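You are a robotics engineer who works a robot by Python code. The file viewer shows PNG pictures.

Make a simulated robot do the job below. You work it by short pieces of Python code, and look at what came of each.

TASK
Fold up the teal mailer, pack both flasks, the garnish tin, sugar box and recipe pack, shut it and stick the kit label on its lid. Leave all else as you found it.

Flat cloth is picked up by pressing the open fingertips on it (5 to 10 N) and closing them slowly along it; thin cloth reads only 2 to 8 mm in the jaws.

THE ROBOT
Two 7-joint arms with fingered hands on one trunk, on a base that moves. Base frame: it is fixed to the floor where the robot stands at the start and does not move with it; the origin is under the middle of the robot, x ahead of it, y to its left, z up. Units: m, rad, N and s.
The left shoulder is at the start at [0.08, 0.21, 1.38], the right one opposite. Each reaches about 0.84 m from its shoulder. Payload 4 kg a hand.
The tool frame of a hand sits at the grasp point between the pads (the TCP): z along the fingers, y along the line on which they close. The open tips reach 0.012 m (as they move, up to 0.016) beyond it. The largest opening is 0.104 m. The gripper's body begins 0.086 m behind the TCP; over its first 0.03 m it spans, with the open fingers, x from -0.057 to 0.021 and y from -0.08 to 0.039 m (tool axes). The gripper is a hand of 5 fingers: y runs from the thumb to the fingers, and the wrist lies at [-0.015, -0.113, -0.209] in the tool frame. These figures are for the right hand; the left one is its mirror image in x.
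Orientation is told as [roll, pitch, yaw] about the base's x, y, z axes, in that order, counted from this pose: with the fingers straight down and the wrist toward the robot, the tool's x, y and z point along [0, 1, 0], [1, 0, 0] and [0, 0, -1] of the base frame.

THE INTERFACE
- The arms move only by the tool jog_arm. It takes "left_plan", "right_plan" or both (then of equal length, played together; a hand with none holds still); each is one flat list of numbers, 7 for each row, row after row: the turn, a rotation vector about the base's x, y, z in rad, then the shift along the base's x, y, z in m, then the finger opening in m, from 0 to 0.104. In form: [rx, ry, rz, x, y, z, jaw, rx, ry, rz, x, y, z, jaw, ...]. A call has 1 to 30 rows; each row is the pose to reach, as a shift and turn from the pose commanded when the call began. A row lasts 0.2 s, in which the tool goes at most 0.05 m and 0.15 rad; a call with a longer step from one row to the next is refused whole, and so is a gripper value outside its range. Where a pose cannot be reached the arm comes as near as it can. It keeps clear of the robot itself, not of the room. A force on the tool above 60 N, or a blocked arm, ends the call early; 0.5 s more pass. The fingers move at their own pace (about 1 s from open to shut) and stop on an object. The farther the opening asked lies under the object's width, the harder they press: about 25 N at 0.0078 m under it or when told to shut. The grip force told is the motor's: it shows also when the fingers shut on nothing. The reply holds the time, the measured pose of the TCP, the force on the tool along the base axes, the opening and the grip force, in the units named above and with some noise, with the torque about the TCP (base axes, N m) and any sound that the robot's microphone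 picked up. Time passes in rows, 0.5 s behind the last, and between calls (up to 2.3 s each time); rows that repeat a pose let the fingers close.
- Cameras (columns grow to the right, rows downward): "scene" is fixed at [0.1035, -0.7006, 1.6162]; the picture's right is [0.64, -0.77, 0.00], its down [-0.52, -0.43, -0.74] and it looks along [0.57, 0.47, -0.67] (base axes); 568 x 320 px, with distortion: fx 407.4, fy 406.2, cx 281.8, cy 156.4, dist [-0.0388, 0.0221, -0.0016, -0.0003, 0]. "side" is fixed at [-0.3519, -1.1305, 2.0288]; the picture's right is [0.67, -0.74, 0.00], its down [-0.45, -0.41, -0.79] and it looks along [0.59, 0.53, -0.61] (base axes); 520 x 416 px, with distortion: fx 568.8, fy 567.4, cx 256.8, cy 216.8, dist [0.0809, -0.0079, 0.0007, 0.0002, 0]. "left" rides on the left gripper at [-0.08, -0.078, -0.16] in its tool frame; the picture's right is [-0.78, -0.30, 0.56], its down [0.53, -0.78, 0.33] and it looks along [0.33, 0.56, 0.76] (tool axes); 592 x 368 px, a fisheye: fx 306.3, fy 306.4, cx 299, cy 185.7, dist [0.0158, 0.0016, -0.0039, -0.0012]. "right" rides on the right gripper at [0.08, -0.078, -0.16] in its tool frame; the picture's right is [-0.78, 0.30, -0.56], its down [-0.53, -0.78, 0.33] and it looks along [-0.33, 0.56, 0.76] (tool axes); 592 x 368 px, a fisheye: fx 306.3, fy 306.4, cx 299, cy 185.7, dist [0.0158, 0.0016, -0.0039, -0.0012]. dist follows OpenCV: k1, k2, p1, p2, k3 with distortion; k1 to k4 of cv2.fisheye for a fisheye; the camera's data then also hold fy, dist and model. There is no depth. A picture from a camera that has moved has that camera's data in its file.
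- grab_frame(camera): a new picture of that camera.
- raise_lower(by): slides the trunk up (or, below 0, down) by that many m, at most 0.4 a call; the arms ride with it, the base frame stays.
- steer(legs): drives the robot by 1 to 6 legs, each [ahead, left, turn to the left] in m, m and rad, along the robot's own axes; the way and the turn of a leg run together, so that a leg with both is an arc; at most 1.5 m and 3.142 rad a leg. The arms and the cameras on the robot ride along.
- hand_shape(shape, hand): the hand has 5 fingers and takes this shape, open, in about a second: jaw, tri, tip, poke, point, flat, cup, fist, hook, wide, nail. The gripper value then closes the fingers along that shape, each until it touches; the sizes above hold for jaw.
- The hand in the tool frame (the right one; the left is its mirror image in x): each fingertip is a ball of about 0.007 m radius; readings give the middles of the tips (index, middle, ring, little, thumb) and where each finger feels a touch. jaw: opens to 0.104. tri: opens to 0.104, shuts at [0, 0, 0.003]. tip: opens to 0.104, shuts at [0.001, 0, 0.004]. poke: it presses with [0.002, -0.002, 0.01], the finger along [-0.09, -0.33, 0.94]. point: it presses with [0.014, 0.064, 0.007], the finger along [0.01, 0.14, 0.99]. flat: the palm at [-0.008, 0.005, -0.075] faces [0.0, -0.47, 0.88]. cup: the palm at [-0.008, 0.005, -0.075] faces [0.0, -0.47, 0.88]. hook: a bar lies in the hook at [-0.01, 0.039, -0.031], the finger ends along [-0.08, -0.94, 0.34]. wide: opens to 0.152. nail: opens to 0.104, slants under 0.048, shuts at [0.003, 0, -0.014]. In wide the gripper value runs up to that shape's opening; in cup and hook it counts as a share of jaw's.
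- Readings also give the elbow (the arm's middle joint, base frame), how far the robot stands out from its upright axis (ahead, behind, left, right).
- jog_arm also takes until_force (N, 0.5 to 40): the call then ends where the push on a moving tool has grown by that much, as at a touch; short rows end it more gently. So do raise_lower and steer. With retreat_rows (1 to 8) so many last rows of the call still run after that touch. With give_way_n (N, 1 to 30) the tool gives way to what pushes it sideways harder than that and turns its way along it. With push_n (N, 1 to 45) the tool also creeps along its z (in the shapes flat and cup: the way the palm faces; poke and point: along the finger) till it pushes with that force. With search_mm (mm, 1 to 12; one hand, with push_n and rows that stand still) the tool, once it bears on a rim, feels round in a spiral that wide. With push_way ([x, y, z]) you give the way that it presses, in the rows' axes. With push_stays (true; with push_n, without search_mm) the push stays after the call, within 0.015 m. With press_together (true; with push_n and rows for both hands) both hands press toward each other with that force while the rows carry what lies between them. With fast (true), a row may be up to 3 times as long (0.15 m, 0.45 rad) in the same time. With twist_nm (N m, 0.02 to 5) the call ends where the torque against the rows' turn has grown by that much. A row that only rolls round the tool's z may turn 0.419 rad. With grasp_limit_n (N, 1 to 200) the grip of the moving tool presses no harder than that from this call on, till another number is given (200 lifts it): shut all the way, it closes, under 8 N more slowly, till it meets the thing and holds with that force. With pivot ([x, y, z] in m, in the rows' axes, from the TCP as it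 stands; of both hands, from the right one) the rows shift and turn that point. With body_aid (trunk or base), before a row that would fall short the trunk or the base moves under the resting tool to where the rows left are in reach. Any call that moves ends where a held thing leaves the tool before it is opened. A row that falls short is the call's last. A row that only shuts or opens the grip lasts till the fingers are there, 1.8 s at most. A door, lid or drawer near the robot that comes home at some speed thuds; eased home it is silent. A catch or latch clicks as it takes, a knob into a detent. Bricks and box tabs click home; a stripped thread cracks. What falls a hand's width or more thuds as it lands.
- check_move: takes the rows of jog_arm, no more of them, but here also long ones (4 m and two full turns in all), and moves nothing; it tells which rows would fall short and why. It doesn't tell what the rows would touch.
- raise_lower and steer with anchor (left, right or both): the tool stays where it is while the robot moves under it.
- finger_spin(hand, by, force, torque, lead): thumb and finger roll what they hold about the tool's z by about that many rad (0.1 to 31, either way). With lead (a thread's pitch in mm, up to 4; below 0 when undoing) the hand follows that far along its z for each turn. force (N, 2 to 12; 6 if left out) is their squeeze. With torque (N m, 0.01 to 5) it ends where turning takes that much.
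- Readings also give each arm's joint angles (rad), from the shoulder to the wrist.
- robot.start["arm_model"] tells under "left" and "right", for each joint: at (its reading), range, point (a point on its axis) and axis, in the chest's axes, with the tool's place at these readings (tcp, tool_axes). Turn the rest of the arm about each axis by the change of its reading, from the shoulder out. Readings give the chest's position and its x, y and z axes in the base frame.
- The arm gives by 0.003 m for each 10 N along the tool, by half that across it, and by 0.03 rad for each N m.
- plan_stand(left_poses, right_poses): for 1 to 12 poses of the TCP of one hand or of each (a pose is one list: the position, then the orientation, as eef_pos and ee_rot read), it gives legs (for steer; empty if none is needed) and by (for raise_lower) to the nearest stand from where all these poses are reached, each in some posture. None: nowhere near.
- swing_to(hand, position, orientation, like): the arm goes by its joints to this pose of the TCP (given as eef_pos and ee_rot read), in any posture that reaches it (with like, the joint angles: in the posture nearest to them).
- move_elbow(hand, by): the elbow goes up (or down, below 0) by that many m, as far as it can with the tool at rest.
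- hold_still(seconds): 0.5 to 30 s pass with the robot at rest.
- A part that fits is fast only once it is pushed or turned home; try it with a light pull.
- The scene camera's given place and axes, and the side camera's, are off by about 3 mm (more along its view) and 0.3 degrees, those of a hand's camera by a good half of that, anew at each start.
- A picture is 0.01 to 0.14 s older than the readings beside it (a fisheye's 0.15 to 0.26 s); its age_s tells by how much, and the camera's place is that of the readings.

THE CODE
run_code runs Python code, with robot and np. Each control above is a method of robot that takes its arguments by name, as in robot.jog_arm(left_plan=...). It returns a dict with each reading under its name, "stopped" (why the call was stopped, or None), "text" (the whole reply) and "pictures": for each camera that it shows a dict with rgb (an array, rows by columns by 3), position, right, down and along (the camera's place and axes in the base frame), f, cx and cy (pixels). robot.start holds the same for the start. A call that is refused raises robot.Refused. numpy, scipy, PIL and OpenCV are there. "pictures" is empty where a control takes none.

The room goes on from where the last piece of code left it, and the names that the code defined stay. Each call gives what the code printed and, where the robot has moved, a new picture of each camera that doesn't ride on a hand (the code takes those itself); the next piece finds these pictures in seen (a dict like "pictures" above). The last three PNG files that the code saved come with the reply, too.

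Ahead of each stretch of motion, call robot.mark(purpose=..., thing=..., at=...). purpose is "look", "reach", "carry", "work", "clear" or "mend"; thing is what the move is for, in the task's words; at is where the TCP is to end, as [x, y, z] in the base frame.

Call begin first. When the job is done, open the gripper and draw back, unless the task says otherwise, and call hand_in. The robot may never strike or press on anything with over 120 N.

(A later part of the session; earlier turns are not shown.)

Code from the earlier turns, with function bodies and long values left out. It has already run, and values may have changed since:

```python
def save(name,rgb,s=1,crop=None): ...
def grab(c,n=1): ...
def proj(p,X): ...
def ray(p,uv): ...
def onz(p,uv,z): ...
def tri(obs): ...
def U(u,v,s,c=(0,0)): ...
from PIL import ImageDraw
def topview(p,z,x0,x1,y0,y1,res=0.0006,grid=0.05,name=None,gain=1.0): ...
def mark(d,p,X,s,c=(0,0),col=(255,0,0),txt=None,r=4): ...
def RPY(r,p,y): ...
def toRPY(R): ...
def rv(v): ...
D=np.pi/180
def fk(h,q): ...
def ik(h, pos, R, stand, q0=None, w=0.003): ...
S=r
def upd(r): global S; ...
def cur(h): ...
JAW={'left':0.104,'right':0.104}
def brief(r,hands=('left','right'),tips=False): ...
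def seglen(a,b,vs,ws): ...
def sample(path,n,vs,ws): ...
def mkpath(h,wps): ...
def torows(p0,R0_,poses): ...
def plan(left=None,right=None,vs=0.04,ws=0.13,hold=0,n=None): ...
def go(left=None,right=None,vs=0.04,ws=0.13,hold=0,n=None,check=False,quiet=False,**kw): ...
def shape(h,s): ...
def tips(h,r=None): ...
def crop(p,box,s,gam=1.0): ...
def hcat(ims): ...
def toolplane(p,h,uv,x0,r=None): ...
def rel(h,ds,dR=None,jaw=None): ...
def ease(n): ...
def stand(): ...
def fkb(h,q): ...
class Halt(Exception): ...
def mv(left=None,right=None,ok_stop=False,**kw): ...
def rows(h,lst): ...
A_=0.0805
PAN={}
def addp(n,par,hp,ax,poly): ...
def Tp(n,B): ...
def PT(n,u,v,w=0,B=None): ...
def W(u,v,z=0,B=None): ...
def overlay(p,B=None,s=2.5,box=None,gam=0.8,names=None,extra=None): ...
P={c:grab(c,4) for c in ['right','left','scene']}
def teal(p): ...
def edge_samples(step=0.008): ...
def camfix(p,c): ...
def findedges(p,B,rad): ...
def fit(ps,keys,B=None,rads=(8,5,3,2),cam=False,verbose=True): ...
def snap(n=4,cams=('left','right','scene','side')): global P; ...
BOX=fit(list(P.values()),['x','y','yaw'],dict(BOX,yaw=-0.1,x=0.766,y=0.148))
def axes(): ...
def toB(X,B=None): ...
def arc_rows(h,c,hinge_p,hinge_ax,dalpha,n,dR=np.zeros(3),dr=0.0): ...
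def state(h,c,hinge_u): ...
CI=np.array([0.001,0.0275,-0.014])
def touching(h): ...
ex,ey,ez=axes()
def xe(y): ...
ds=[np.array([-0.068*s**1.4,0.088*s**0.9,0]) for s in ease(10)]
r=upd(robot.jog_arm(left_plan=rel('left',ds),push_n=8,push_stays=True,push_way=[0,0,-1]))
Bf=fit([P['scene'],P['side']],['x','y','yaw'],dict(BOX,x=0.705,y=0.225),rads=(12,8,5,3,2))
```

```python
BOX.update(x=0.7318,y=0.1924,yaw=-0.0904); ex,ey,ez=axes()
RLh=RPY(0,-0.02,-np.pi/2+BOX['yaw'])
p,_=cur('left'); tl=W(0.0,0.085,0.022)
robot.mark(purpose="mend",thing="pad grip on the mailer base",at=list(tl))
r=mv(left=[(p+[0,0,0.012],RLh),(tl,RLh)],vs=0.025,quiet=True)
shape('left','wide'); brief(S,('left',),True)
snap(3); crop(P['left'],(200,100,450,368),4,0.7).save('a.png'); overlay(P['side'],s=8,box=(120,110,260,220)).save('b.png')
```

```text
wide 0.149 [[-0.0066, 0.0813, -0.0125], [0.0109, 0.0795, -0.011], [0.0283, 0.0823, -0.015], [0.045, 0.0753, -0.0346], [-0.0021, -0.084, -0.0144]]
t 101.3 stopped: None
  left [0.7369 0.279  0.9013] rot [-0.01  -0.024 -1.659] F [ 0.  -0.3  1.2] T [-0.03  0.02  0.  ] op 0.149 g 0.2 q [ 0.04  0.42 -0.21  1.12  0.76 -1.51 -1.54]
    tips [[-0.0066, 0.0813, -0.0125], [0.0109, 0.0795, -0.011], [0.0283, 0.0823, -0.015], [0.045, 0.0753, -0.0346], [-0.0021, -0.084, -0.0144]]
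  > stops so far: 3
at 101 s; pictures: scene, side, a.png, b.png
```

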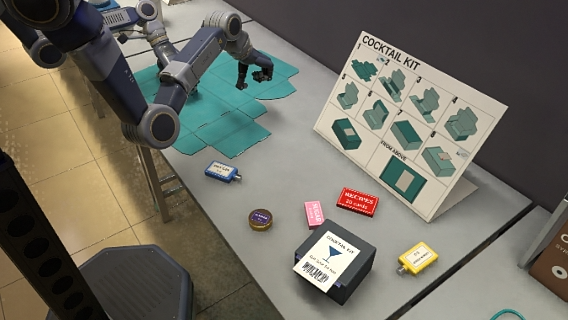

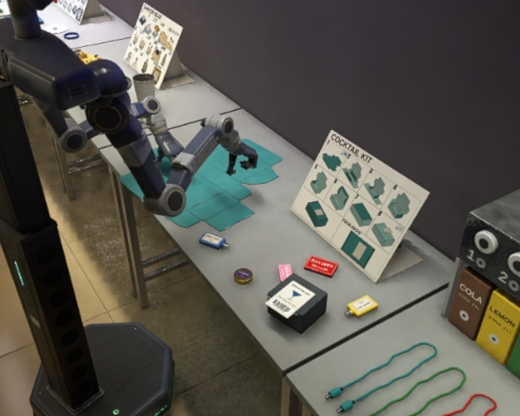

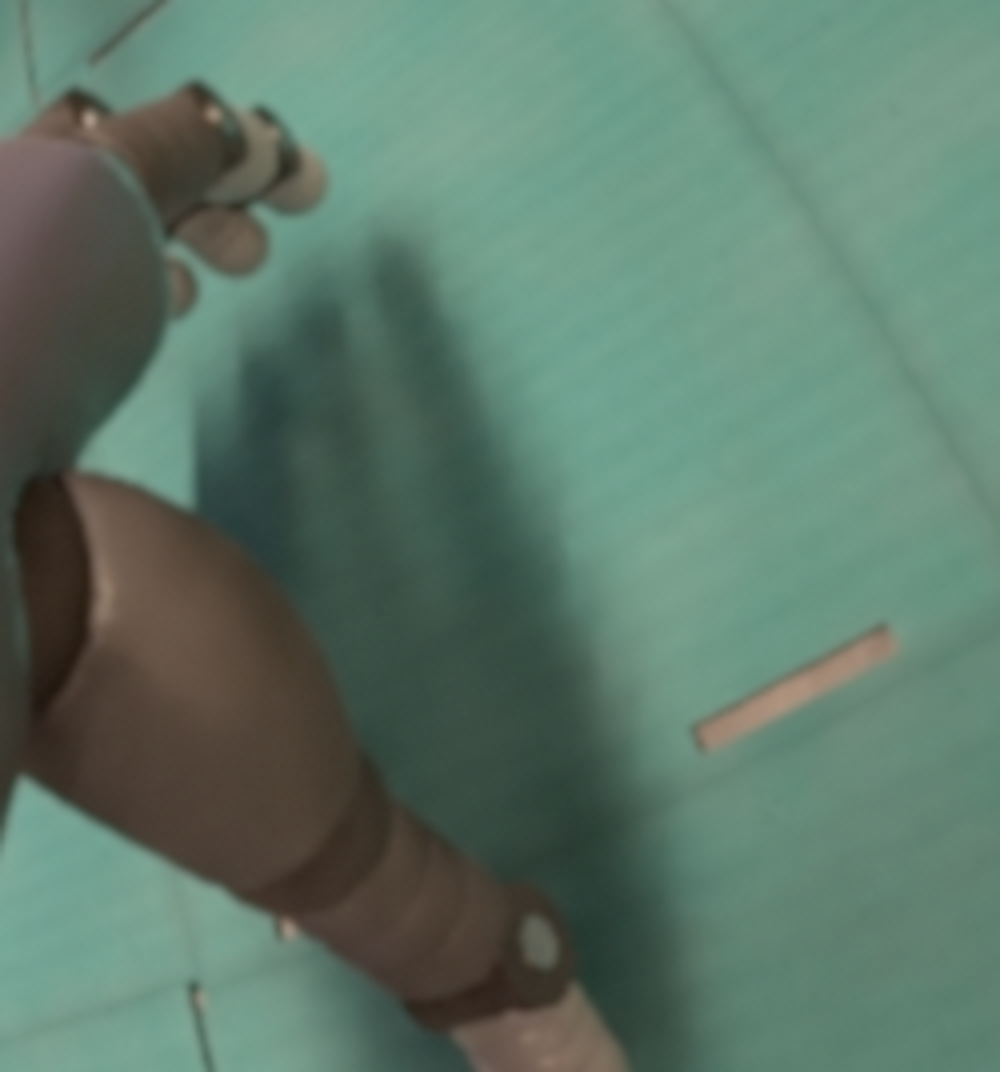

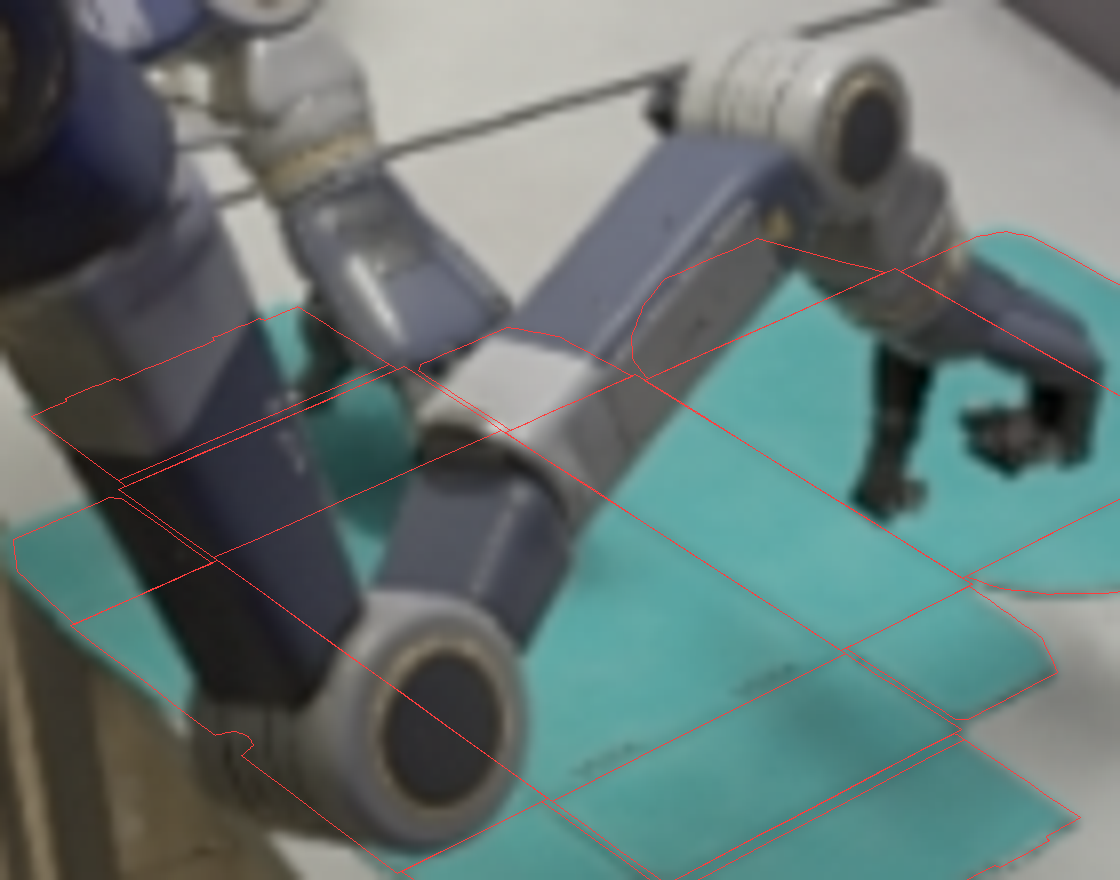

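```python
JAW['left']=0.152
RLw=RPY(0,-0.04,-np.pi/2+BOX['yaw'])
r=mv(left=[(W(0.0,0.085,-0.002),RLw)],vs=0.012,quiet=True)
r=upd(robot.jog_arm(left_plan=rel('left',[[0,0,-0.003]]*5),push_n=9,push_stays=True,push_way=[0,0,-1])); brief(r,('left',),True)
robot.mark(purpose="carry",thing="teal mailer",at=[0.70,0.315,0.878])
ds=[np.array([-0.037*s,0.04*s,0]) for s in ease(7)]
r=upd(robot.jog_arm(left_plan=rel('left',ds),push_n=9,push_stays=True,push_way=[0,0,-1])); brief(r,('left',),True)
snap(3)
Bf=fit([P['scene'],P['side']],['x','y','yaw'],dict(BOX,x=0.705,y=0.225),rads=(12,8,5,3,2))
overlay(P['scene'],Bf,s=5,box=(100,20,330,190)).save('b.png'); overlay(P['left'],Bf,s=2).save('a.png')
```

```text
t 103.4 stopped: None
  left [0.7409 0.2777 0.8745] rot [ 0.008 -0.024 -1.659] F [0.2 1.1 8.5] T [ 0.59 -0.06  0.01] op 0.1511 g 0.1 q [ 0.03  0.43 -0.21  1.02  0.77 -1.43 -1.61]
    tips [[-0.0058, 0.0828, -0.0135], [0.0106, 0.0841, -0.0131], [0.0276, 0.0834, -0.0169], [0.0457, 0.0773, -0.0371], [-0.0013, -0.0843, -0.0164]]
  > left_mean force: [-0.38, -0.5, 8.11]
  > left_still pressing with: 9
  > left_touch: [-, [0.0081, 0.088, -0.0054], -, -, [-0.001, -0.0838, -0.0111]]
  > right_mean force: [0.19, 0.07, -0.03]
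  > left joints allow a turn about the tool's z of: [1.571, -4.189]
  > stops so far: 3
t 105.3 stopped: None
  left [0.7058 0.3169 0.8744] rot [ 0.009 -0.023 -1.664] F [ 3.1 -3.1  9.4] T [ 0.64  0.   -0.17] op 0.1514 g 0.0 q [ 0.14  0.3  -0.19  1.19  0.72 -1.53 -1.68]
    tips [[-0.0058, 0.0828, -0.0135], [0.0107, 0.0836, -0.014], [0.0276, 0.0834, -0.0169], [0.0457, 0.0773, -0.0371], [-0.0013, -0.0843, -0.0164]]
  > left_still pressing with: 9
  > left_touch: [-, [0.0073, 0.087, -0.0072], -, -, [-0.0018, -0.0843, -0.0117]]
  > left joints allow a turn about the tool's z of: [1.92, -4.363]
  > stops so far: 3
{'x': 0.7098, 'y': 0.2248, 'yaw': -0.0361} [123, 151] med 0.31
at 105 s; pictures: scene, side, b.png, a.png
```

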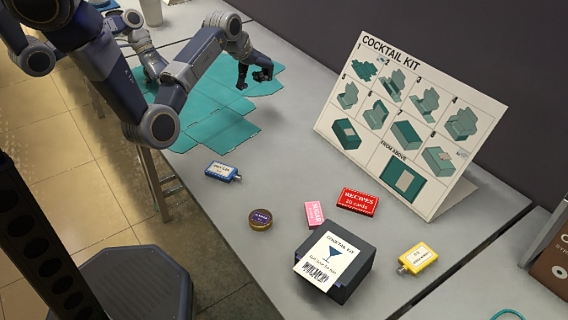

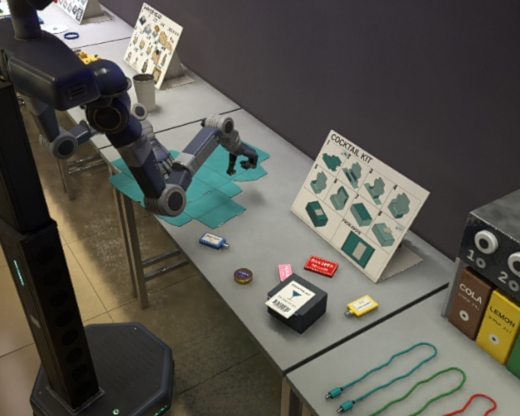

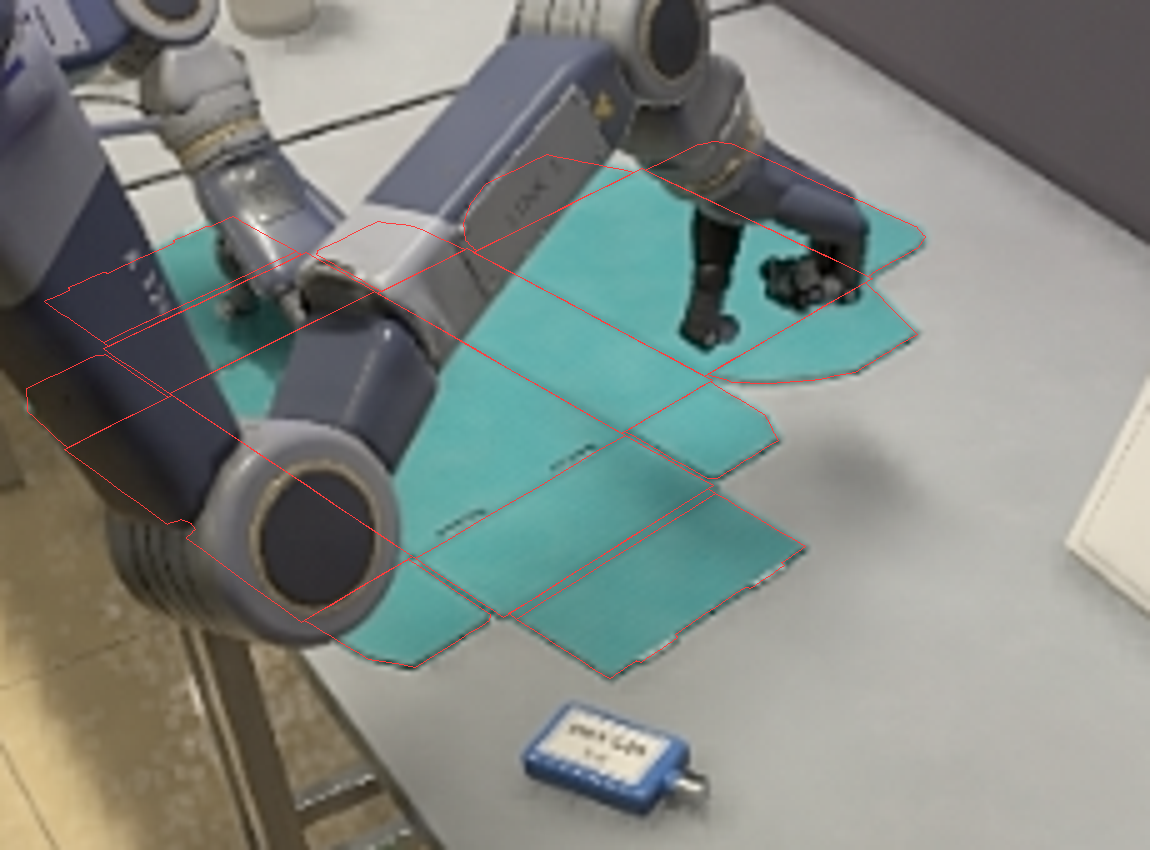

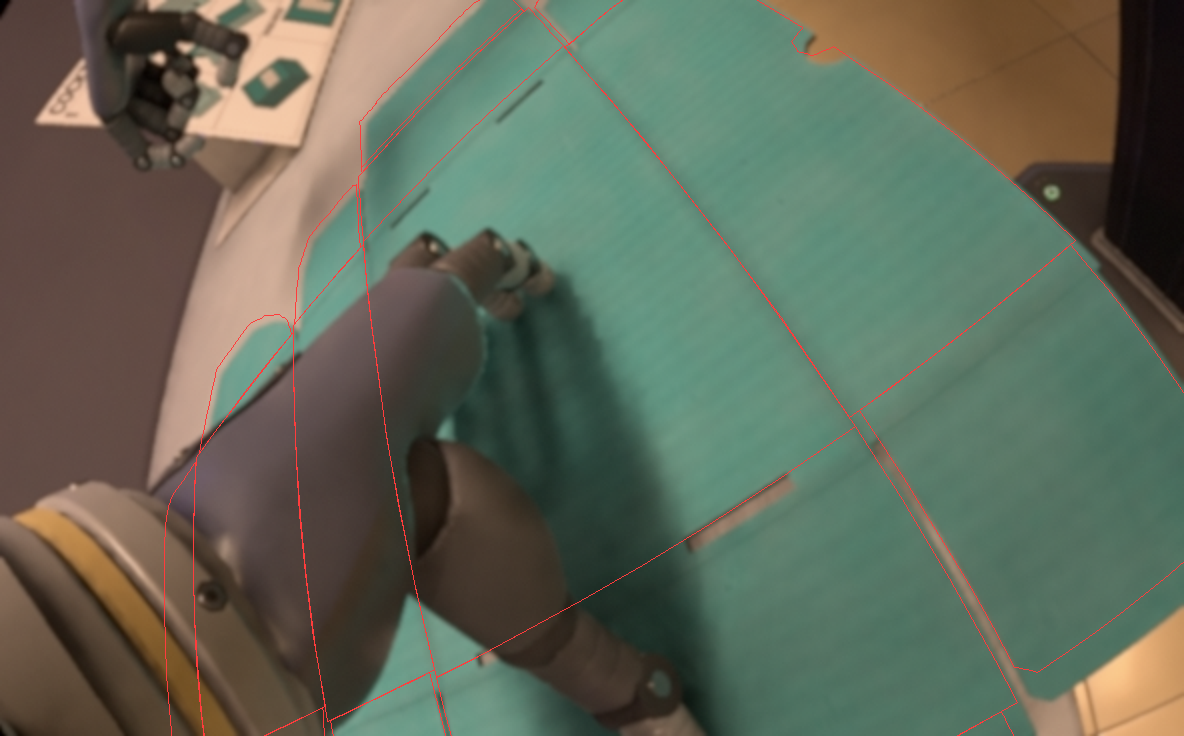

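```python
BOX.update(x=0.7098,y=0.2255,yaw=-0.036); ex,ey,ez=axes()
robot.mark(purpose="work",thing="mailer base, held down",at=[0.707,0.315,0.872])
r=upd(robot.jog_arm(left_plan=rows('left',[(0.02*ex,[0.001,-0.001,-0.002]),(0.035*ex,[0.0015,-0.0015,-0.004]),(0.035*ex,[0.0015,-0.0015,-0.004]),(0.035*ex,[0.0015,-0.0015,-0.004])]),push_n=24,push_stays=True,push_way=[0,0,-1])); brief(r,('left',),True)
CT=np.array([0.0005,-0.0305,-0.0157])
def RB(r_,p_,y_): return RPY(r_,p_,y_+BOX['yaw'])
def at(X,R,c): return np.array(X)-R@c
R1=RB(0,-0.55,0)
w=[(at(W(-0.08,-0.10,0.09),RB(0,-0.3,0),CT),RB(0,-0.3,0),0.045),(at(W(-0.172,0.03,0.04),R1,CT),R1,0.045),(at(W(-0.174,0.05,0.015),R1,CT),R1,0.045)]
robot.mark(purpose="reach",thing="mailer front wall",at=list(w[-1][0]))
r=mv(right=w); brief(r,('right',),True); print(S['right_elbow'])
snap(3); Bf=fit([P['right']],['x','y','yaw'],BOX)
overlay(P['right'],s=2.5).save('a.png')
```

```text
t 106.6 stopped: None
  left [0.7083 0.3157 0.873 ] rot [ 0.009 -0.02  -1.664] F [-2.2  3.9 23.9] T [-0.13 -0.09 -0.2 ] op 0.1521 g 0.1 q [ 0.13  0.31 -0.19  1.17  0.72 -1.52 -1.67]
    tips [[-0.0067, 0.0818, -0.0142], [0.01, 0.0851, -0.0151], [0.0276, 0.0834, -0.0169], [0.0457, 0.0773, -0.0371], [-0.0014, -0.0847, -0.0152]]
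  > left_mean force: [-1.64, 3.17, 24.95]
  > left_still pressing with: 24
  > left_touch: [-, [0.0074, 0.0885, -0.0083], -, -, [-0.0011, -0.0847, -0.011]]
  > right_mean force: [0.03, 0.06, 0.36]
  > left joints allow a turn about the tool's z of: [1.92, -4.189]
  > stops so far: 3
t 110.1 stopped: None
  right [0.5715 0.2802 0.9021] rot [-0.007 -0.551 -0.035] F [-1.  -0.3 -0.7] T [0.02 0.03 0.  ] op 0.0447 g 0.1 q [ 0.28 -0.51 -1.14  1.34 -1.88 -0.97  1.82]
  > left_still pressing with: 24
  > left_touch: [-, [0.0081, 0.0879, -0.007], -, -, [-0.0003, -0.0851, -0.011]]
  > right joints allow a turn about the tool's z of: [0.349, -0.698]
  > stops so far: 3
t 110.1 stopped: None
  right [0.5715 0.2802 0.9021] rot [-0.007 -0.551 -0.035] F [-1.  -0.3 -0.7] T [0.02 0.03 0.  ] op 0.0447 g 0.1 q [ 0.28 -0.51 -1.14  1.34 -1.88 -0.97  1.82]
    tips [[0.0004, 0.0298, -0.0137], [-0.0089, -0.0038, -0.0469], [-0.0249, -0.0069, -0.0553], [-0.0371, -0.008, -0.0614], [0.001, -0.0293, -0.0156]]
  > left_still pressing with: 24
  > left_touch: [-, [0.0081, 0.0879, -0.007], -, -, [-0.0003, -0.0851, -0.011]]
  > right joints allow a turn about the tool's z of: [0.349, -0.698]
  > stops so far: 3
[0.2111, 0.0393, 1.1234]
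{'x': 0.709, 'y': 0.2291, 'yaw': -0.042} [94] med 0.42
at 110 s; pictures: scene, side, a.png
```

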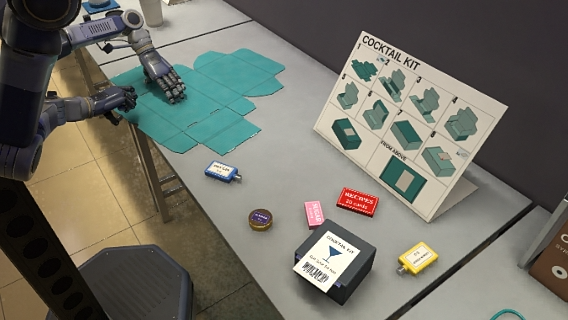

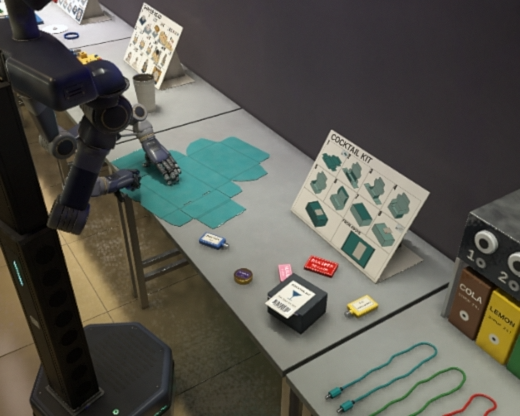

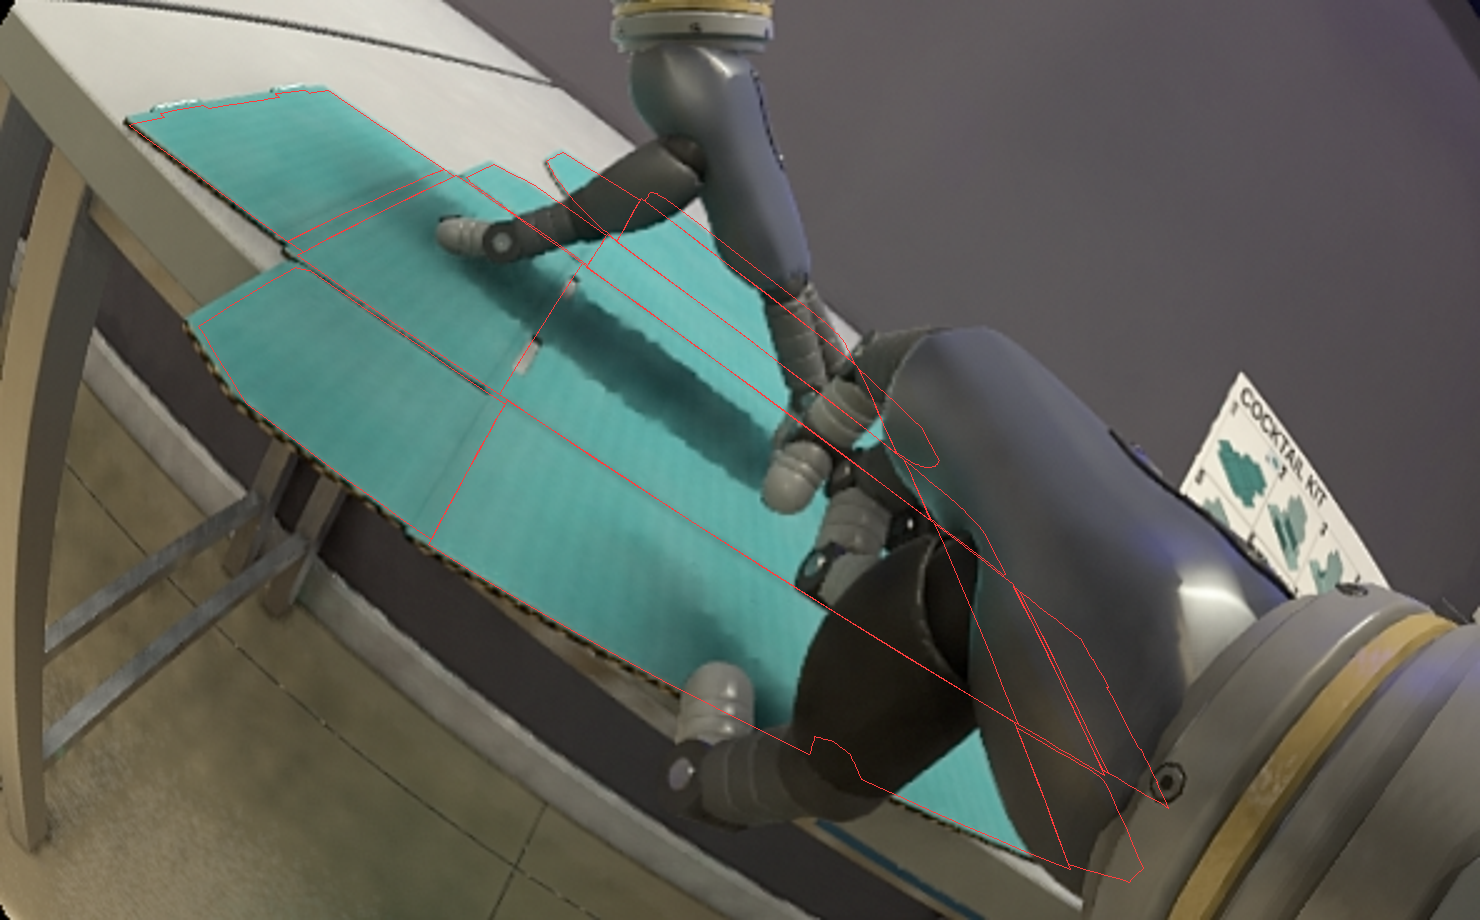

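```python
BOX.update(x=0.7094,y=0.227,yaw=-0.039); ex,ey,ez=axes()
def frontpt(al,rc,v,off=0.0095):
    a=al*D; return W(-A_-rc*np.cos(a)-off*np.sin(a),v,rc*np.sin(a)-off*np.cos(a))
def fw(al):
    R=RB(0,-0.55+0.25*min(al,100)/100,0); v=0.05-0.11*np.clip((al-12)/70,0,1)
    return (at(frontpt(al,0.066-0.002*al/90,v),R,CT),R,0.045)
robot.mark(purpose="work",thing="mailer front wall",at=list(fw(90)[0]))
w=[(at(W(-0.172,0.05,-0.012),R1,CT),R1,0.045),(at(W(-0.147,0.05,-0.013),R1,CT),R1,0.045)]+[fw(a) for a in range(0,46,5)]
r=mv(right=w,vs=0.012,hold=3); brief(r,('left',)); snap(2); a1=overlay(P['right'],dict(BOX,F=45),s=1.4)
r=mv(right=[fw(a) for a in range(50,91,5)],vs=0.012,hold=3); brief(r,('left',)); snap(2); a2=overlay(P['right'],dict(BOX,F=90),s=1.4)
hcat([a1,a2]).save('a.png'); overlay(P['left'],dict(BOX,F=90),s=2).save('b.png')
```

```text
t 113.3 stopped: None
  right [0.6099 0.23   0.9173] rot [ 0.01  -0.438 -0.037] F [-2.7  2.9 -4.1] T [-0.01 -0.13 -0.05] op 0.0447 g 0.1 q [ 0.28 -0.59 -0.88  1.61 -1.66 -0.66  1.49]
  > left_mean force: [-1.31, -1.54, 23.65]
  > left_still pressing with: 24
  > left_touch: [-, [0.0111, 0.0868, -0.0057], -, -, [0.0002, -0.085, -0.0105]]
  > right_mean force: [-3.23, 3.09, -4.13]
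  > right_touch: [-, -, -, -, [0.0005, -0.024, -0.0177]]
  > right joints allow a turn about the tool's z of: [0.349, -0.349]
  > stops so far: 3
t 113.3 stopped: None
  left [0.7057 0.3143 0.8742] rot [ 0.018 -0.027 -1.659] F [-1.1 -1.2 22.9] T [-0.43 -0.14  0.09] op 0.1521 g 0.0 q [ 0.13  0.3  -0.19  1.18  0.73 -1.51 -1.68]
  > left_mean force: [-1.31, -1.54, 23.65]
  > left_still pressing with: 24
  > left_touch: [-, [0.0111, 0.0868, -0.0057], -, -, [0.0002, -0.085, -0.0105]]
  > right_mean force: [-3.23, 3.09, -4.13]
  > right_touch: [-, -, -, -, [0.0005, -0.024, -0.0177]]
  > right joints allow a turn about the tool's z of: [0.349, -0.349]
  > stops so far: 3
t 115.4 stopped: None
  right [0.6504 0.1676 0.9437] rot [-0.003 -0.328 -0.039] F [-3.9  1.3 -0.5] T [-0.01 -0.01 -0.06] op 0.0449 g 0.1 q [ 0.36 -0.56 -0.74  1.83 -1.02 -0.58  0.8 ]
  > left_mean force: [-0.73, -0.64, 23.21]
  > left_still pressing with: 24
  > left_touch: [-, [0.0111, 0.0866, -0.0062], -, -, [0.0001, -0.0847, -0.0114]]
  > right_mean force: [-3.38, 1.83, -0.82]
  > right_touch: [-, -, -, -, [-0.0018, -0.0254, -0.0074]]
  > right joints allow a turn about the tool's z of: [0.175, -2.793]
  > stops so far: 3
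t 115.4 stopped: None
  left [0.7061 0.3145 0.8742] rot [ 0.018 -0.027 -1.658] F [-1.1  0.1 23.1] T [-0.44 -0.1   0.1 ] op 0.152 g 0.0 q [ 0.13  0.3  -0.19  1.18  0.73 -1.51 -1.67]
  > left_mean force: [-0.73, -0.64, 23.21]
  > left_still pressing with: 24
  > left_touch: [-, [0.0111, 0.0866, -0.0062], -, -, [0.0001, -0.0847, -0.0114]]
  > right_mean force: [-3.38, 1.83, -0.82]
  > right_touch: [-, -, -, -, [-0.0018, -0.0254, -0.0074]]
  > right joints allow a turn about the tool's z of: [0.175, -2.793]
  > stops so far: 3
at 115 s; pictures: scene, side, a.png, b.png
```

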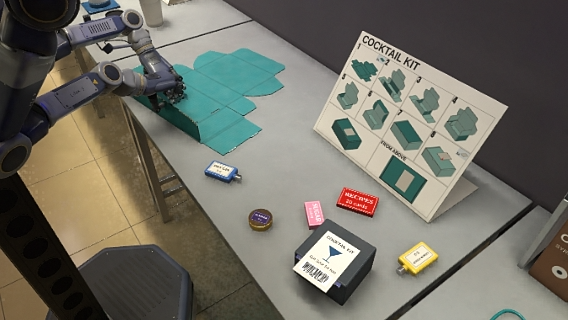

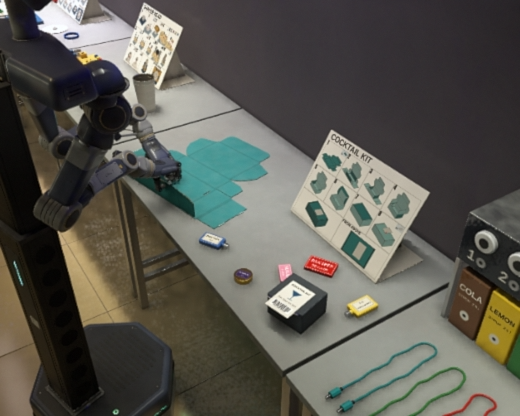

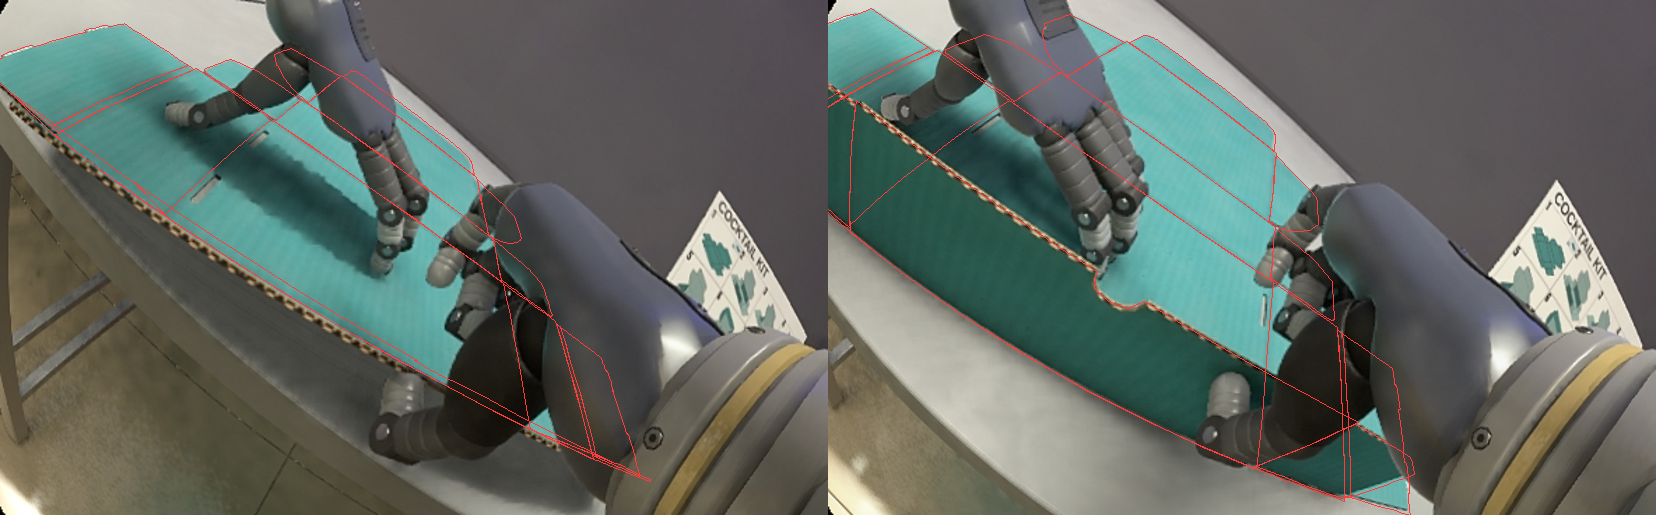

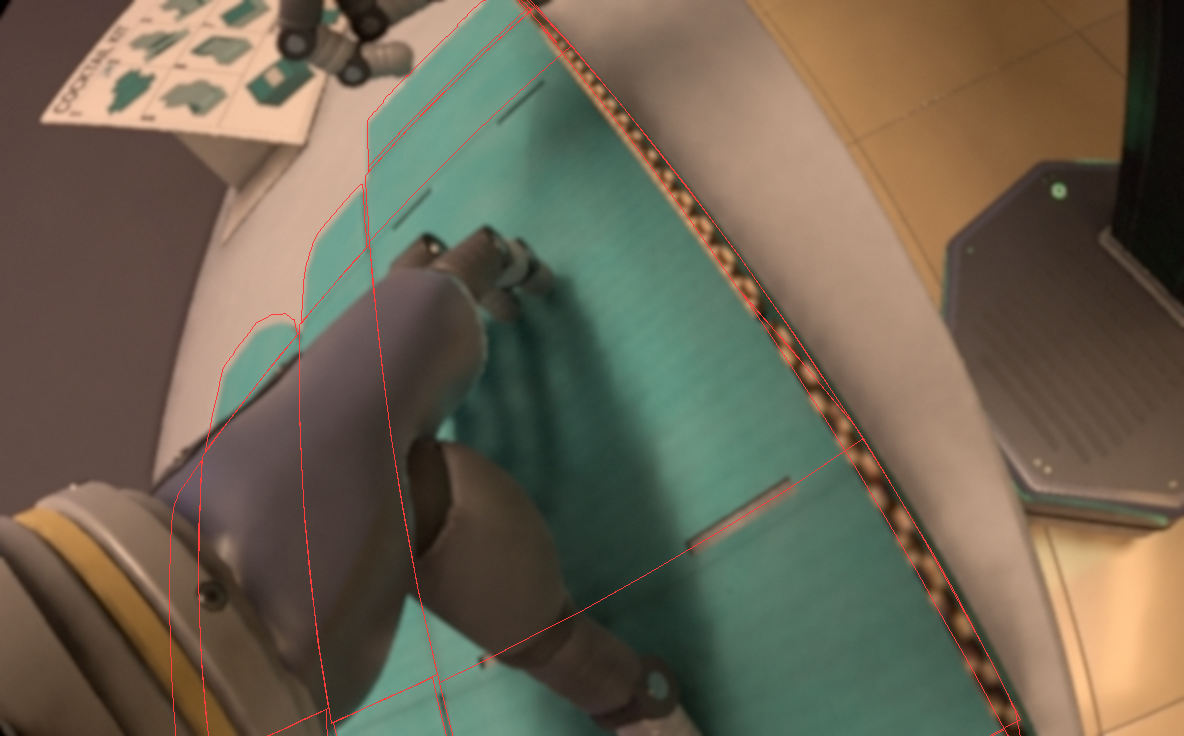

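```python
r=mv(right=[fw(a) for a in range(95,121,5)],vs=0.01,hold=4); snap(2); a1=overlay(P['left'],dict(BOX,F=120),s=1.4)
robot.mark(purpose="clear",thing="mailer front wall",at=list(fw(75)[0]))
r=mv(right=[(at(frontpt(a,0.064,-0.06),RB(0,-0.3,0),CT),RB(0,-0.3,0),0.045) for a in range(115,74,-5)],vs=0.014,hold=3); snap(3)
hcat([a1,overlay(P['left'],dict(BOX,F=90),s=1.4)]).save('a.png'); overlay(P['right'],dict(BOX,F=90),s=2).save('b.png')
Bf=fit([P['scene'],P['side'],P['right']],['x','y','yaw','F','EFR'],dict(BOX,F=90))
```

```text
t 117.3 stopped: None
  right [0.685  0.1681 0.9368] rot [-0.002 -0.297 -0.039] F [-2.3  0.5 -0.1] T [ 0.01  0.04 -0.03] op 0.0448 g 0.1 q [ 0.4  -0.4  -0.8   1.77 -0.86 -0.67  0.73]
  > left_mean force: [-0.66, -0.51, 23.67]
  > left_still pressing with: 24
  > left_touch: [-, [0.011, 0.0867, -0.0069], -, -, [-0.0005, -0.0836, -0.0113]]
  > right_mean force: [-3.13, 0.84, 0.84]
  > right_touch: [-, -, -, -, [-0.0019, -0.0251, -0.0065]]
  > right joints allow a turn about the tool's z of: [0.698, -5.236]
  > stops so far: 3
t 119.0 stopped: None
  right [0.6344 0.1685 0.9377] rot [-0.002 -0.297 -0.039] F [-0.3  0.5 -0.4] T [0. 0. 0.] op 0.045 g 0.1 q [ 0.34 -0.61 -0.72  1.84 -1.02 -0.57  0.8 ]
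  > left_mean force: [-1.33, 0.48, 23.93]
  > left_still pressing with: 24
  > left_touch: [-, [0.0112, 0.0869, -0.0061], -, -, [0.0009, -0.0841, -0.011]]
  > right_mean force: [-0.92, 0.04, 0.0]
  > right_touch: [-, -, -, -, [0.0008, -0.0234, -0.0151]]
  > right joints allow a turn about the tool's z of: [0.0, -2.793]
  > stops so far: 3
{'x': 0.7126, 'y': 0.2256, 'yaw': -0.0354, 'F': 88.9927, 'EFR': -1.7345} [213, 223, 135] med 0.3
at 119 s; pictures: scene, side, a.png, b.png
```

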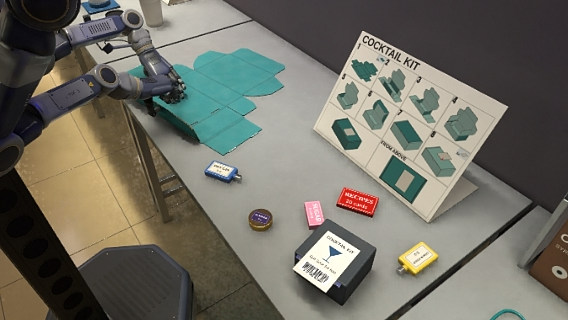

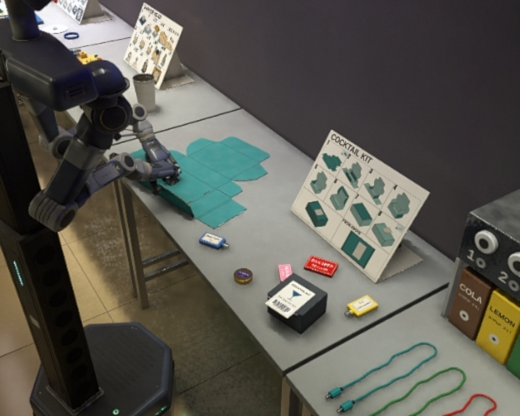

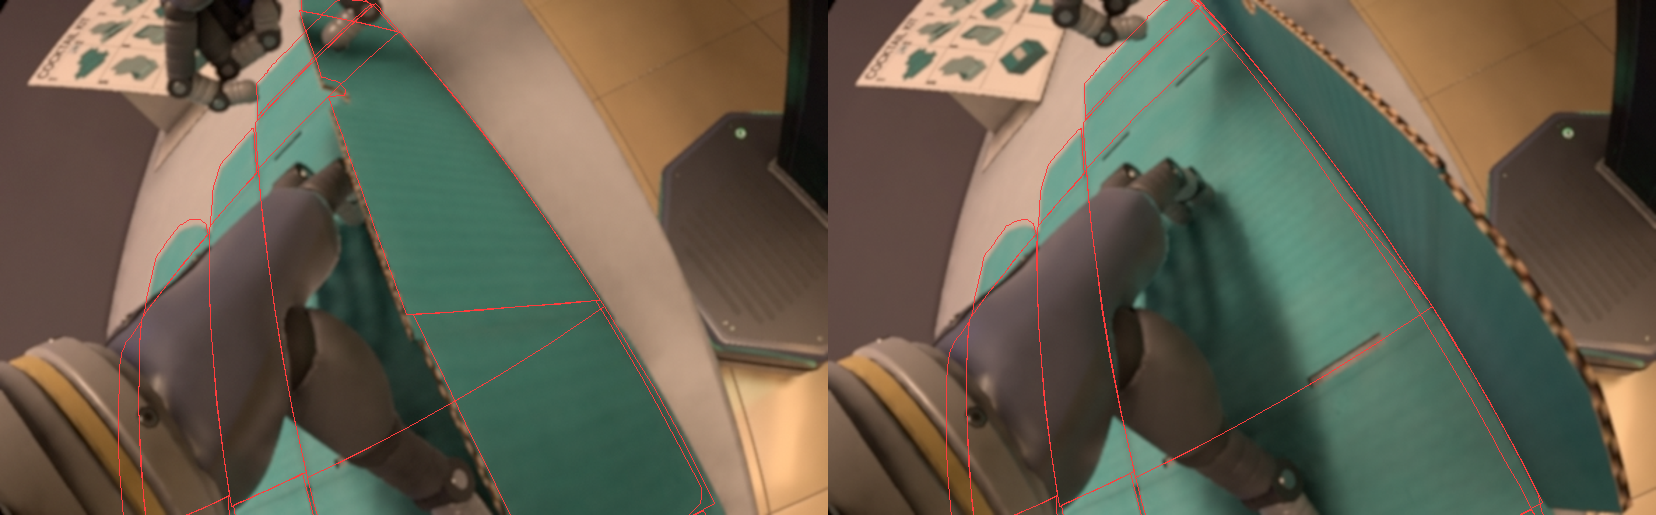

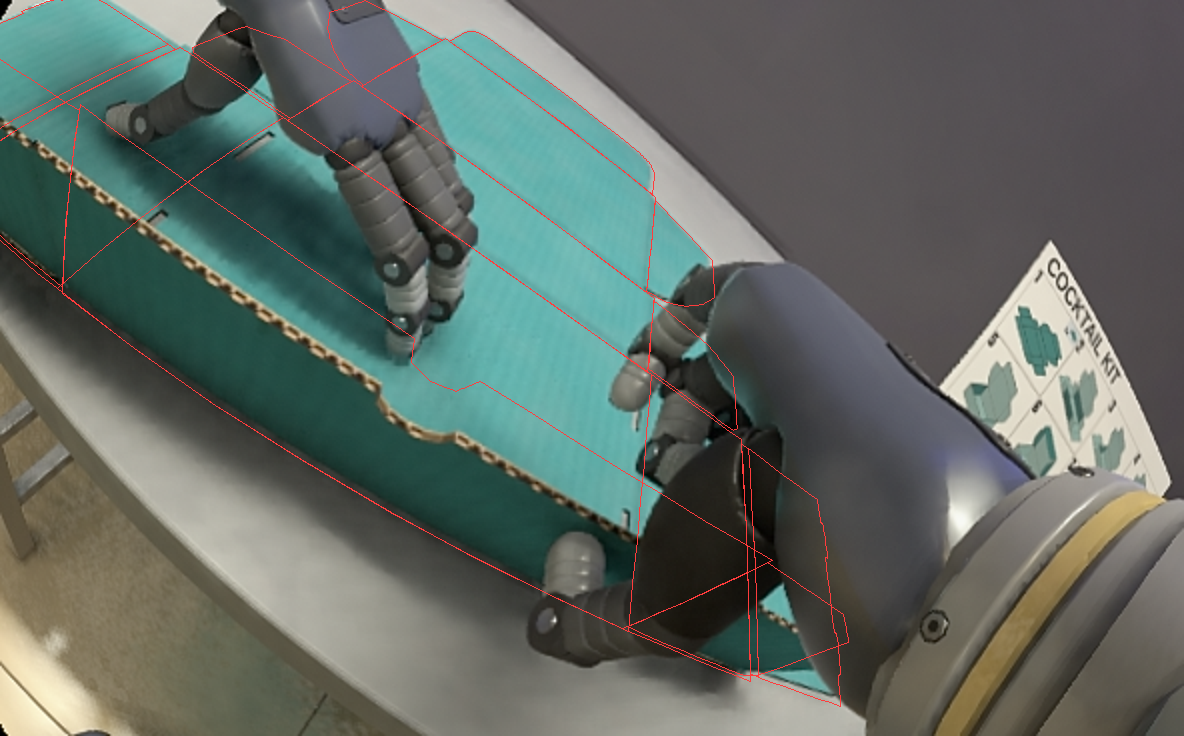

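```python
r=mv(right=[(at(frontpt(a,0.064,-0.06),RB(0,-0.3,0),CT),RB(0,-0.3,0),0.045) for a in range(70,44,-5)],vs=0.014,hold=3); snap(3)
def scan(p,name,vals,B=None,**kw):
    return overlay(p,B,names=['base',name],**kw)
def multi(p,name,vals,B=None,s=2,box=None,gam=0.8,names=None):
    B=B or BOX; H,Wd=np.asarray(p['rgb']).shape[:2]; box=box or (0,0,Wd,H)
    im=crop(p,box,s,gam); d=ImageDraw.Draw(im)
    for val in vals:
        Bb=dict(B); Bb[name]=val
        for n in names or [name]:
            R,t=Tp(n,Bb); poly=PAN[n][3]@R.T+t
            pts=np.concatenate([np.linspace(poly[i],poly[(i+1)%len(poly)],8) for i in range(len(poly))])
            uv=(proj(p,pts)-box[:2]+.5)*s-.5
            d.line([tuple(x) for x in uv],fill=(255,60,60),width=1)
            k=len(uv)//2; d.text(tuple(uv[k]),str(val),fill=(255,255,0))
    return im
multi(P['right'],'F',[50,60,70]).save('a.png'); multi(P['scene'],'F',[50,60,70],s=8,box=(110,60,250,170),names=['EFR']).save('b.png')
```

```text
t 120.3 stopped: None
  right [0.6101 0.1704 0.916 ] rot [-0.002 -0.297 -0.039] F [-0.1  0.5  0.4] T [0.   0.   0.01] op 0.0455 g 0.0 q [ 0.36 -0.7  -0.67  1.79 -1.21 -0.45  0.95]
  > left_mean force: [-1.15, -0.13, 23.81]
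  > left_still pressing with: 24
  > left_touch: [-, [0.011, 0.0872, -0.007], -, -, [-0.0004, -0.0842, -0.0111]]
  > right_mean force: [0.27, 0.22, 0.07]
  > right joints allow a turn about the tool's z of: [0.0, -2.094]
  > stops so far: 3
at 120 s; pictures: scene, side, a.png, b.png
```

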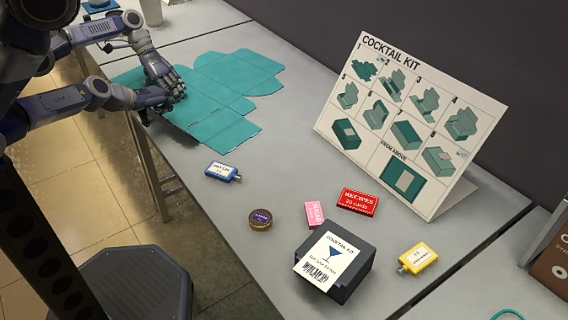

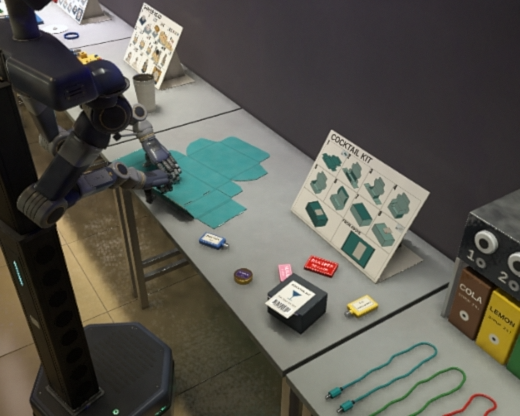

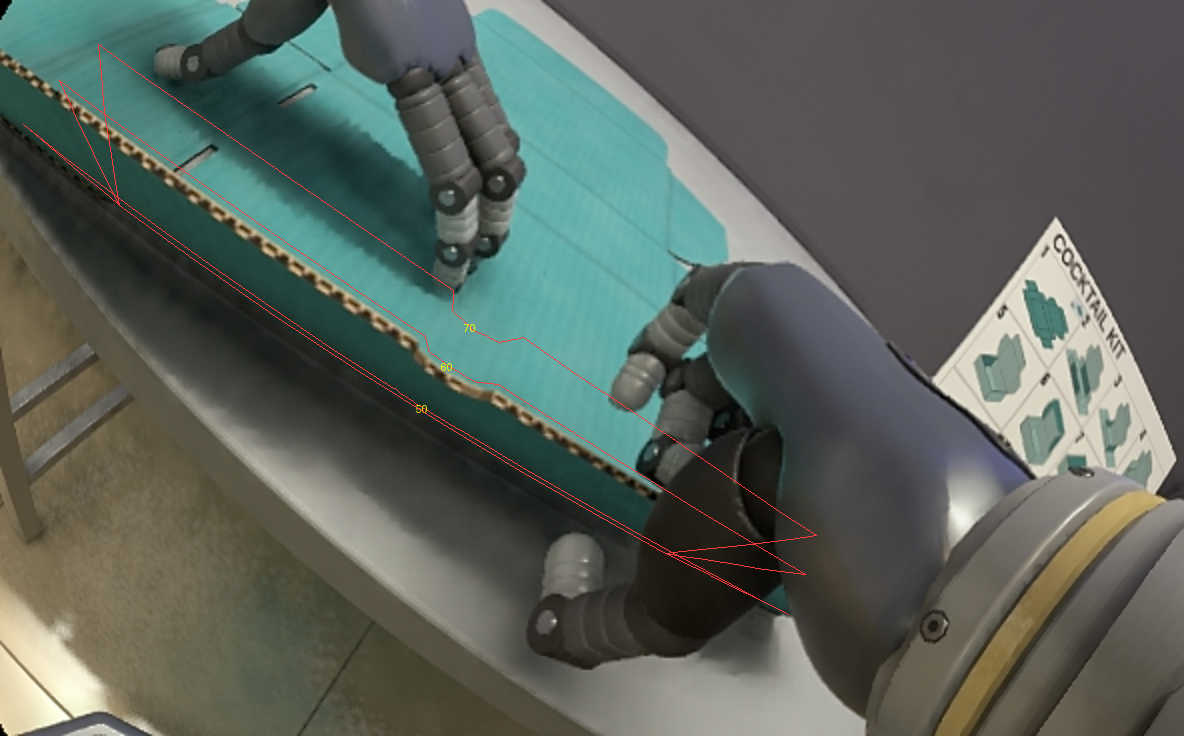

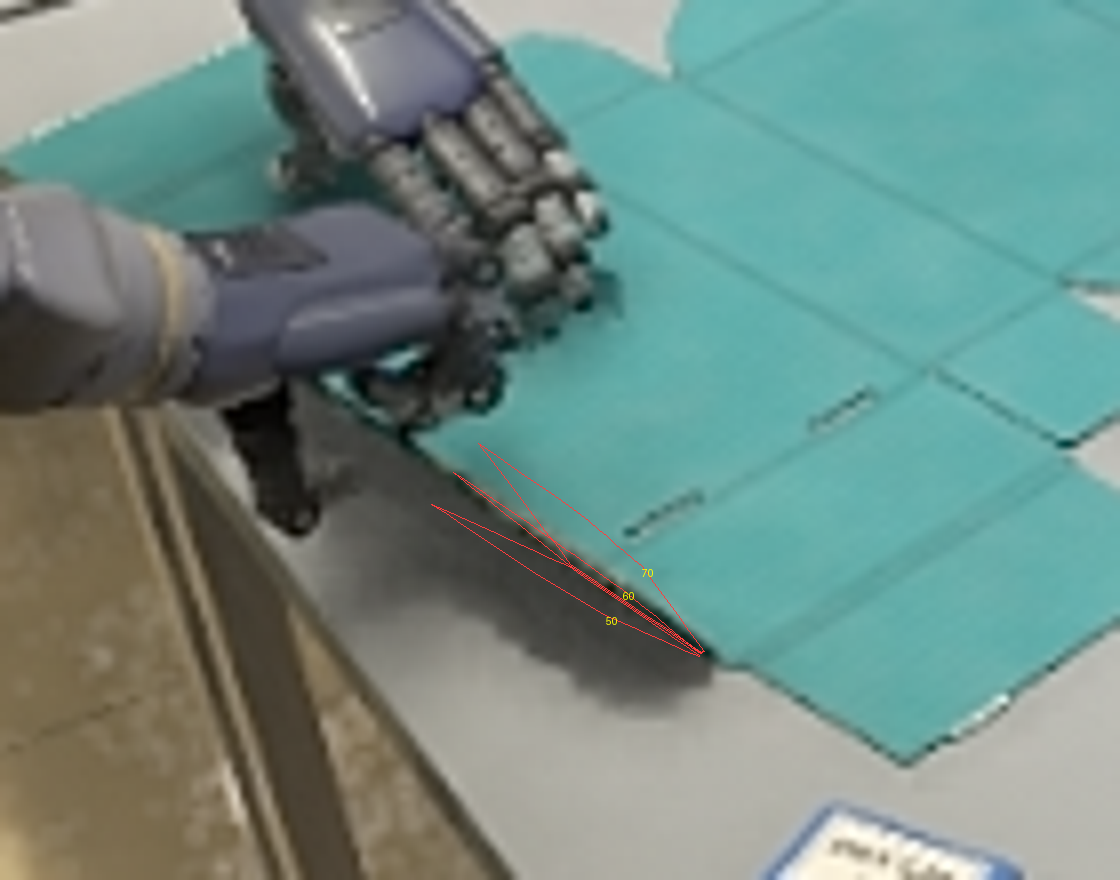

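```python
BOX.update(x=0.7105,y=0.2265,yaw=-0.038,F=59); ex,ey,ez=axes()
CIL=np.array([-0.006,0.082,-0.0135])   # left index centre, wide
RLw=RB(0,0.0,-np.pi/2)
def inwall(al,r_,v,off=0.0085):
    a=al*D; return W(-A_-r_*np.cos(a)+off*np.sin(a),v,r_*np.sin(a)+off*np.cos(a))
p,Rn=cur('right'); pl,_=cur('left')
RH=RB(0,0.0,-0.2)
wr=[(p+[-0.01,-0.005,0.045],Rn),(W(-0.05,-0.16,0.13),RB(0,-0.15,-0.1)),(at(W(0.28,-0.155,0.12),RH,CI),RH,0.045)]
robot.mark(purpose="reach",thing="mailer lid flap; front wall as a lever",at=list(wr[-1][0]))
r=mv(right=wr[:2],quiet=True)
r=mv(left=[(pl+[0,0.004,0.025],RLw),(at(W(-0.05,0.055,0.058),RLw,CIL),RLw),(at(inwall(66,0.06,0.055),RLw,CIL),RLw)],right=wr[2:])
robot.mark(purpose="work",thing="mailer front wall, pressed flat to raise the lid",at=list(at(inwall(2,0.058,0.055),RLw,CIL)))
r=mv(left=[(at(inwall(a,0.06-0.002*(60-a)/60,0.055),RLw,CIL),RLw) for a in (60,52,44,36,28,20,12,6)],vs=0.009,hold=3)
snap(3); overlay(P['scene'],dict(BOX,F=6),s=6,box=(100,20,330,190)).save('a.png'); overlay(P['right'],dict(BOX,F=6),s=2).save('b.png')
```

```text
t 124.0 stopped: None
  left [0.6219 0.3694 0.9164] rot [-0.016  0.016 -1.61 ] F [ 0.7 -0.3  0.4] T [ 0.01 -0.01 -0.03] op 0.1515 g 0.1 q [ 0.27  0.03 -0.12  1.63  0.63 -1.77 -1.66]
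  right [0.9594 0.0666 0.9892] rot [-0.001  0.001 -0.239] F [ 0.1  0.4 -0.2] T [ 0.   -0.03 -0.01] op 0.0455 g 0.2 q [ 0.08  0.78 -0.45  0.93 -0.03 -1.1   0.59]
  > left joints allow a turn about the tool's z of: [2.793, -1.571]
  > right joints allow a turn about the tool's z of: [0.873, -1.396]
  > stops so far: 3
t 126.4 stopped: None
  left [0.5842 0.367  0.8844] rot [-0.003 -0.002 -1.609] F [ 1.  -0.2  1.1] T [-0.16  0.03  0.07] op 0.1515 g 0.1 q [ 0.29 -0.12 -0.09  1.65  0.62 -1.69 -1.78]
  > left_mean force: [0.77, 0.07, 1.61]
  > left_touch: [[-0.0069, 0.0832, -0.0093], [0.0072, 0.0874, -0.0058], -, -, -]
  > right_mean force: [-0.08, 0.03, 0.05]
  > left joints allow a turn about the tool's z of: [0.873, -1.047]
  > stops so far: 3
at 126 s; pictures: scene, side, a.png, b.png
```

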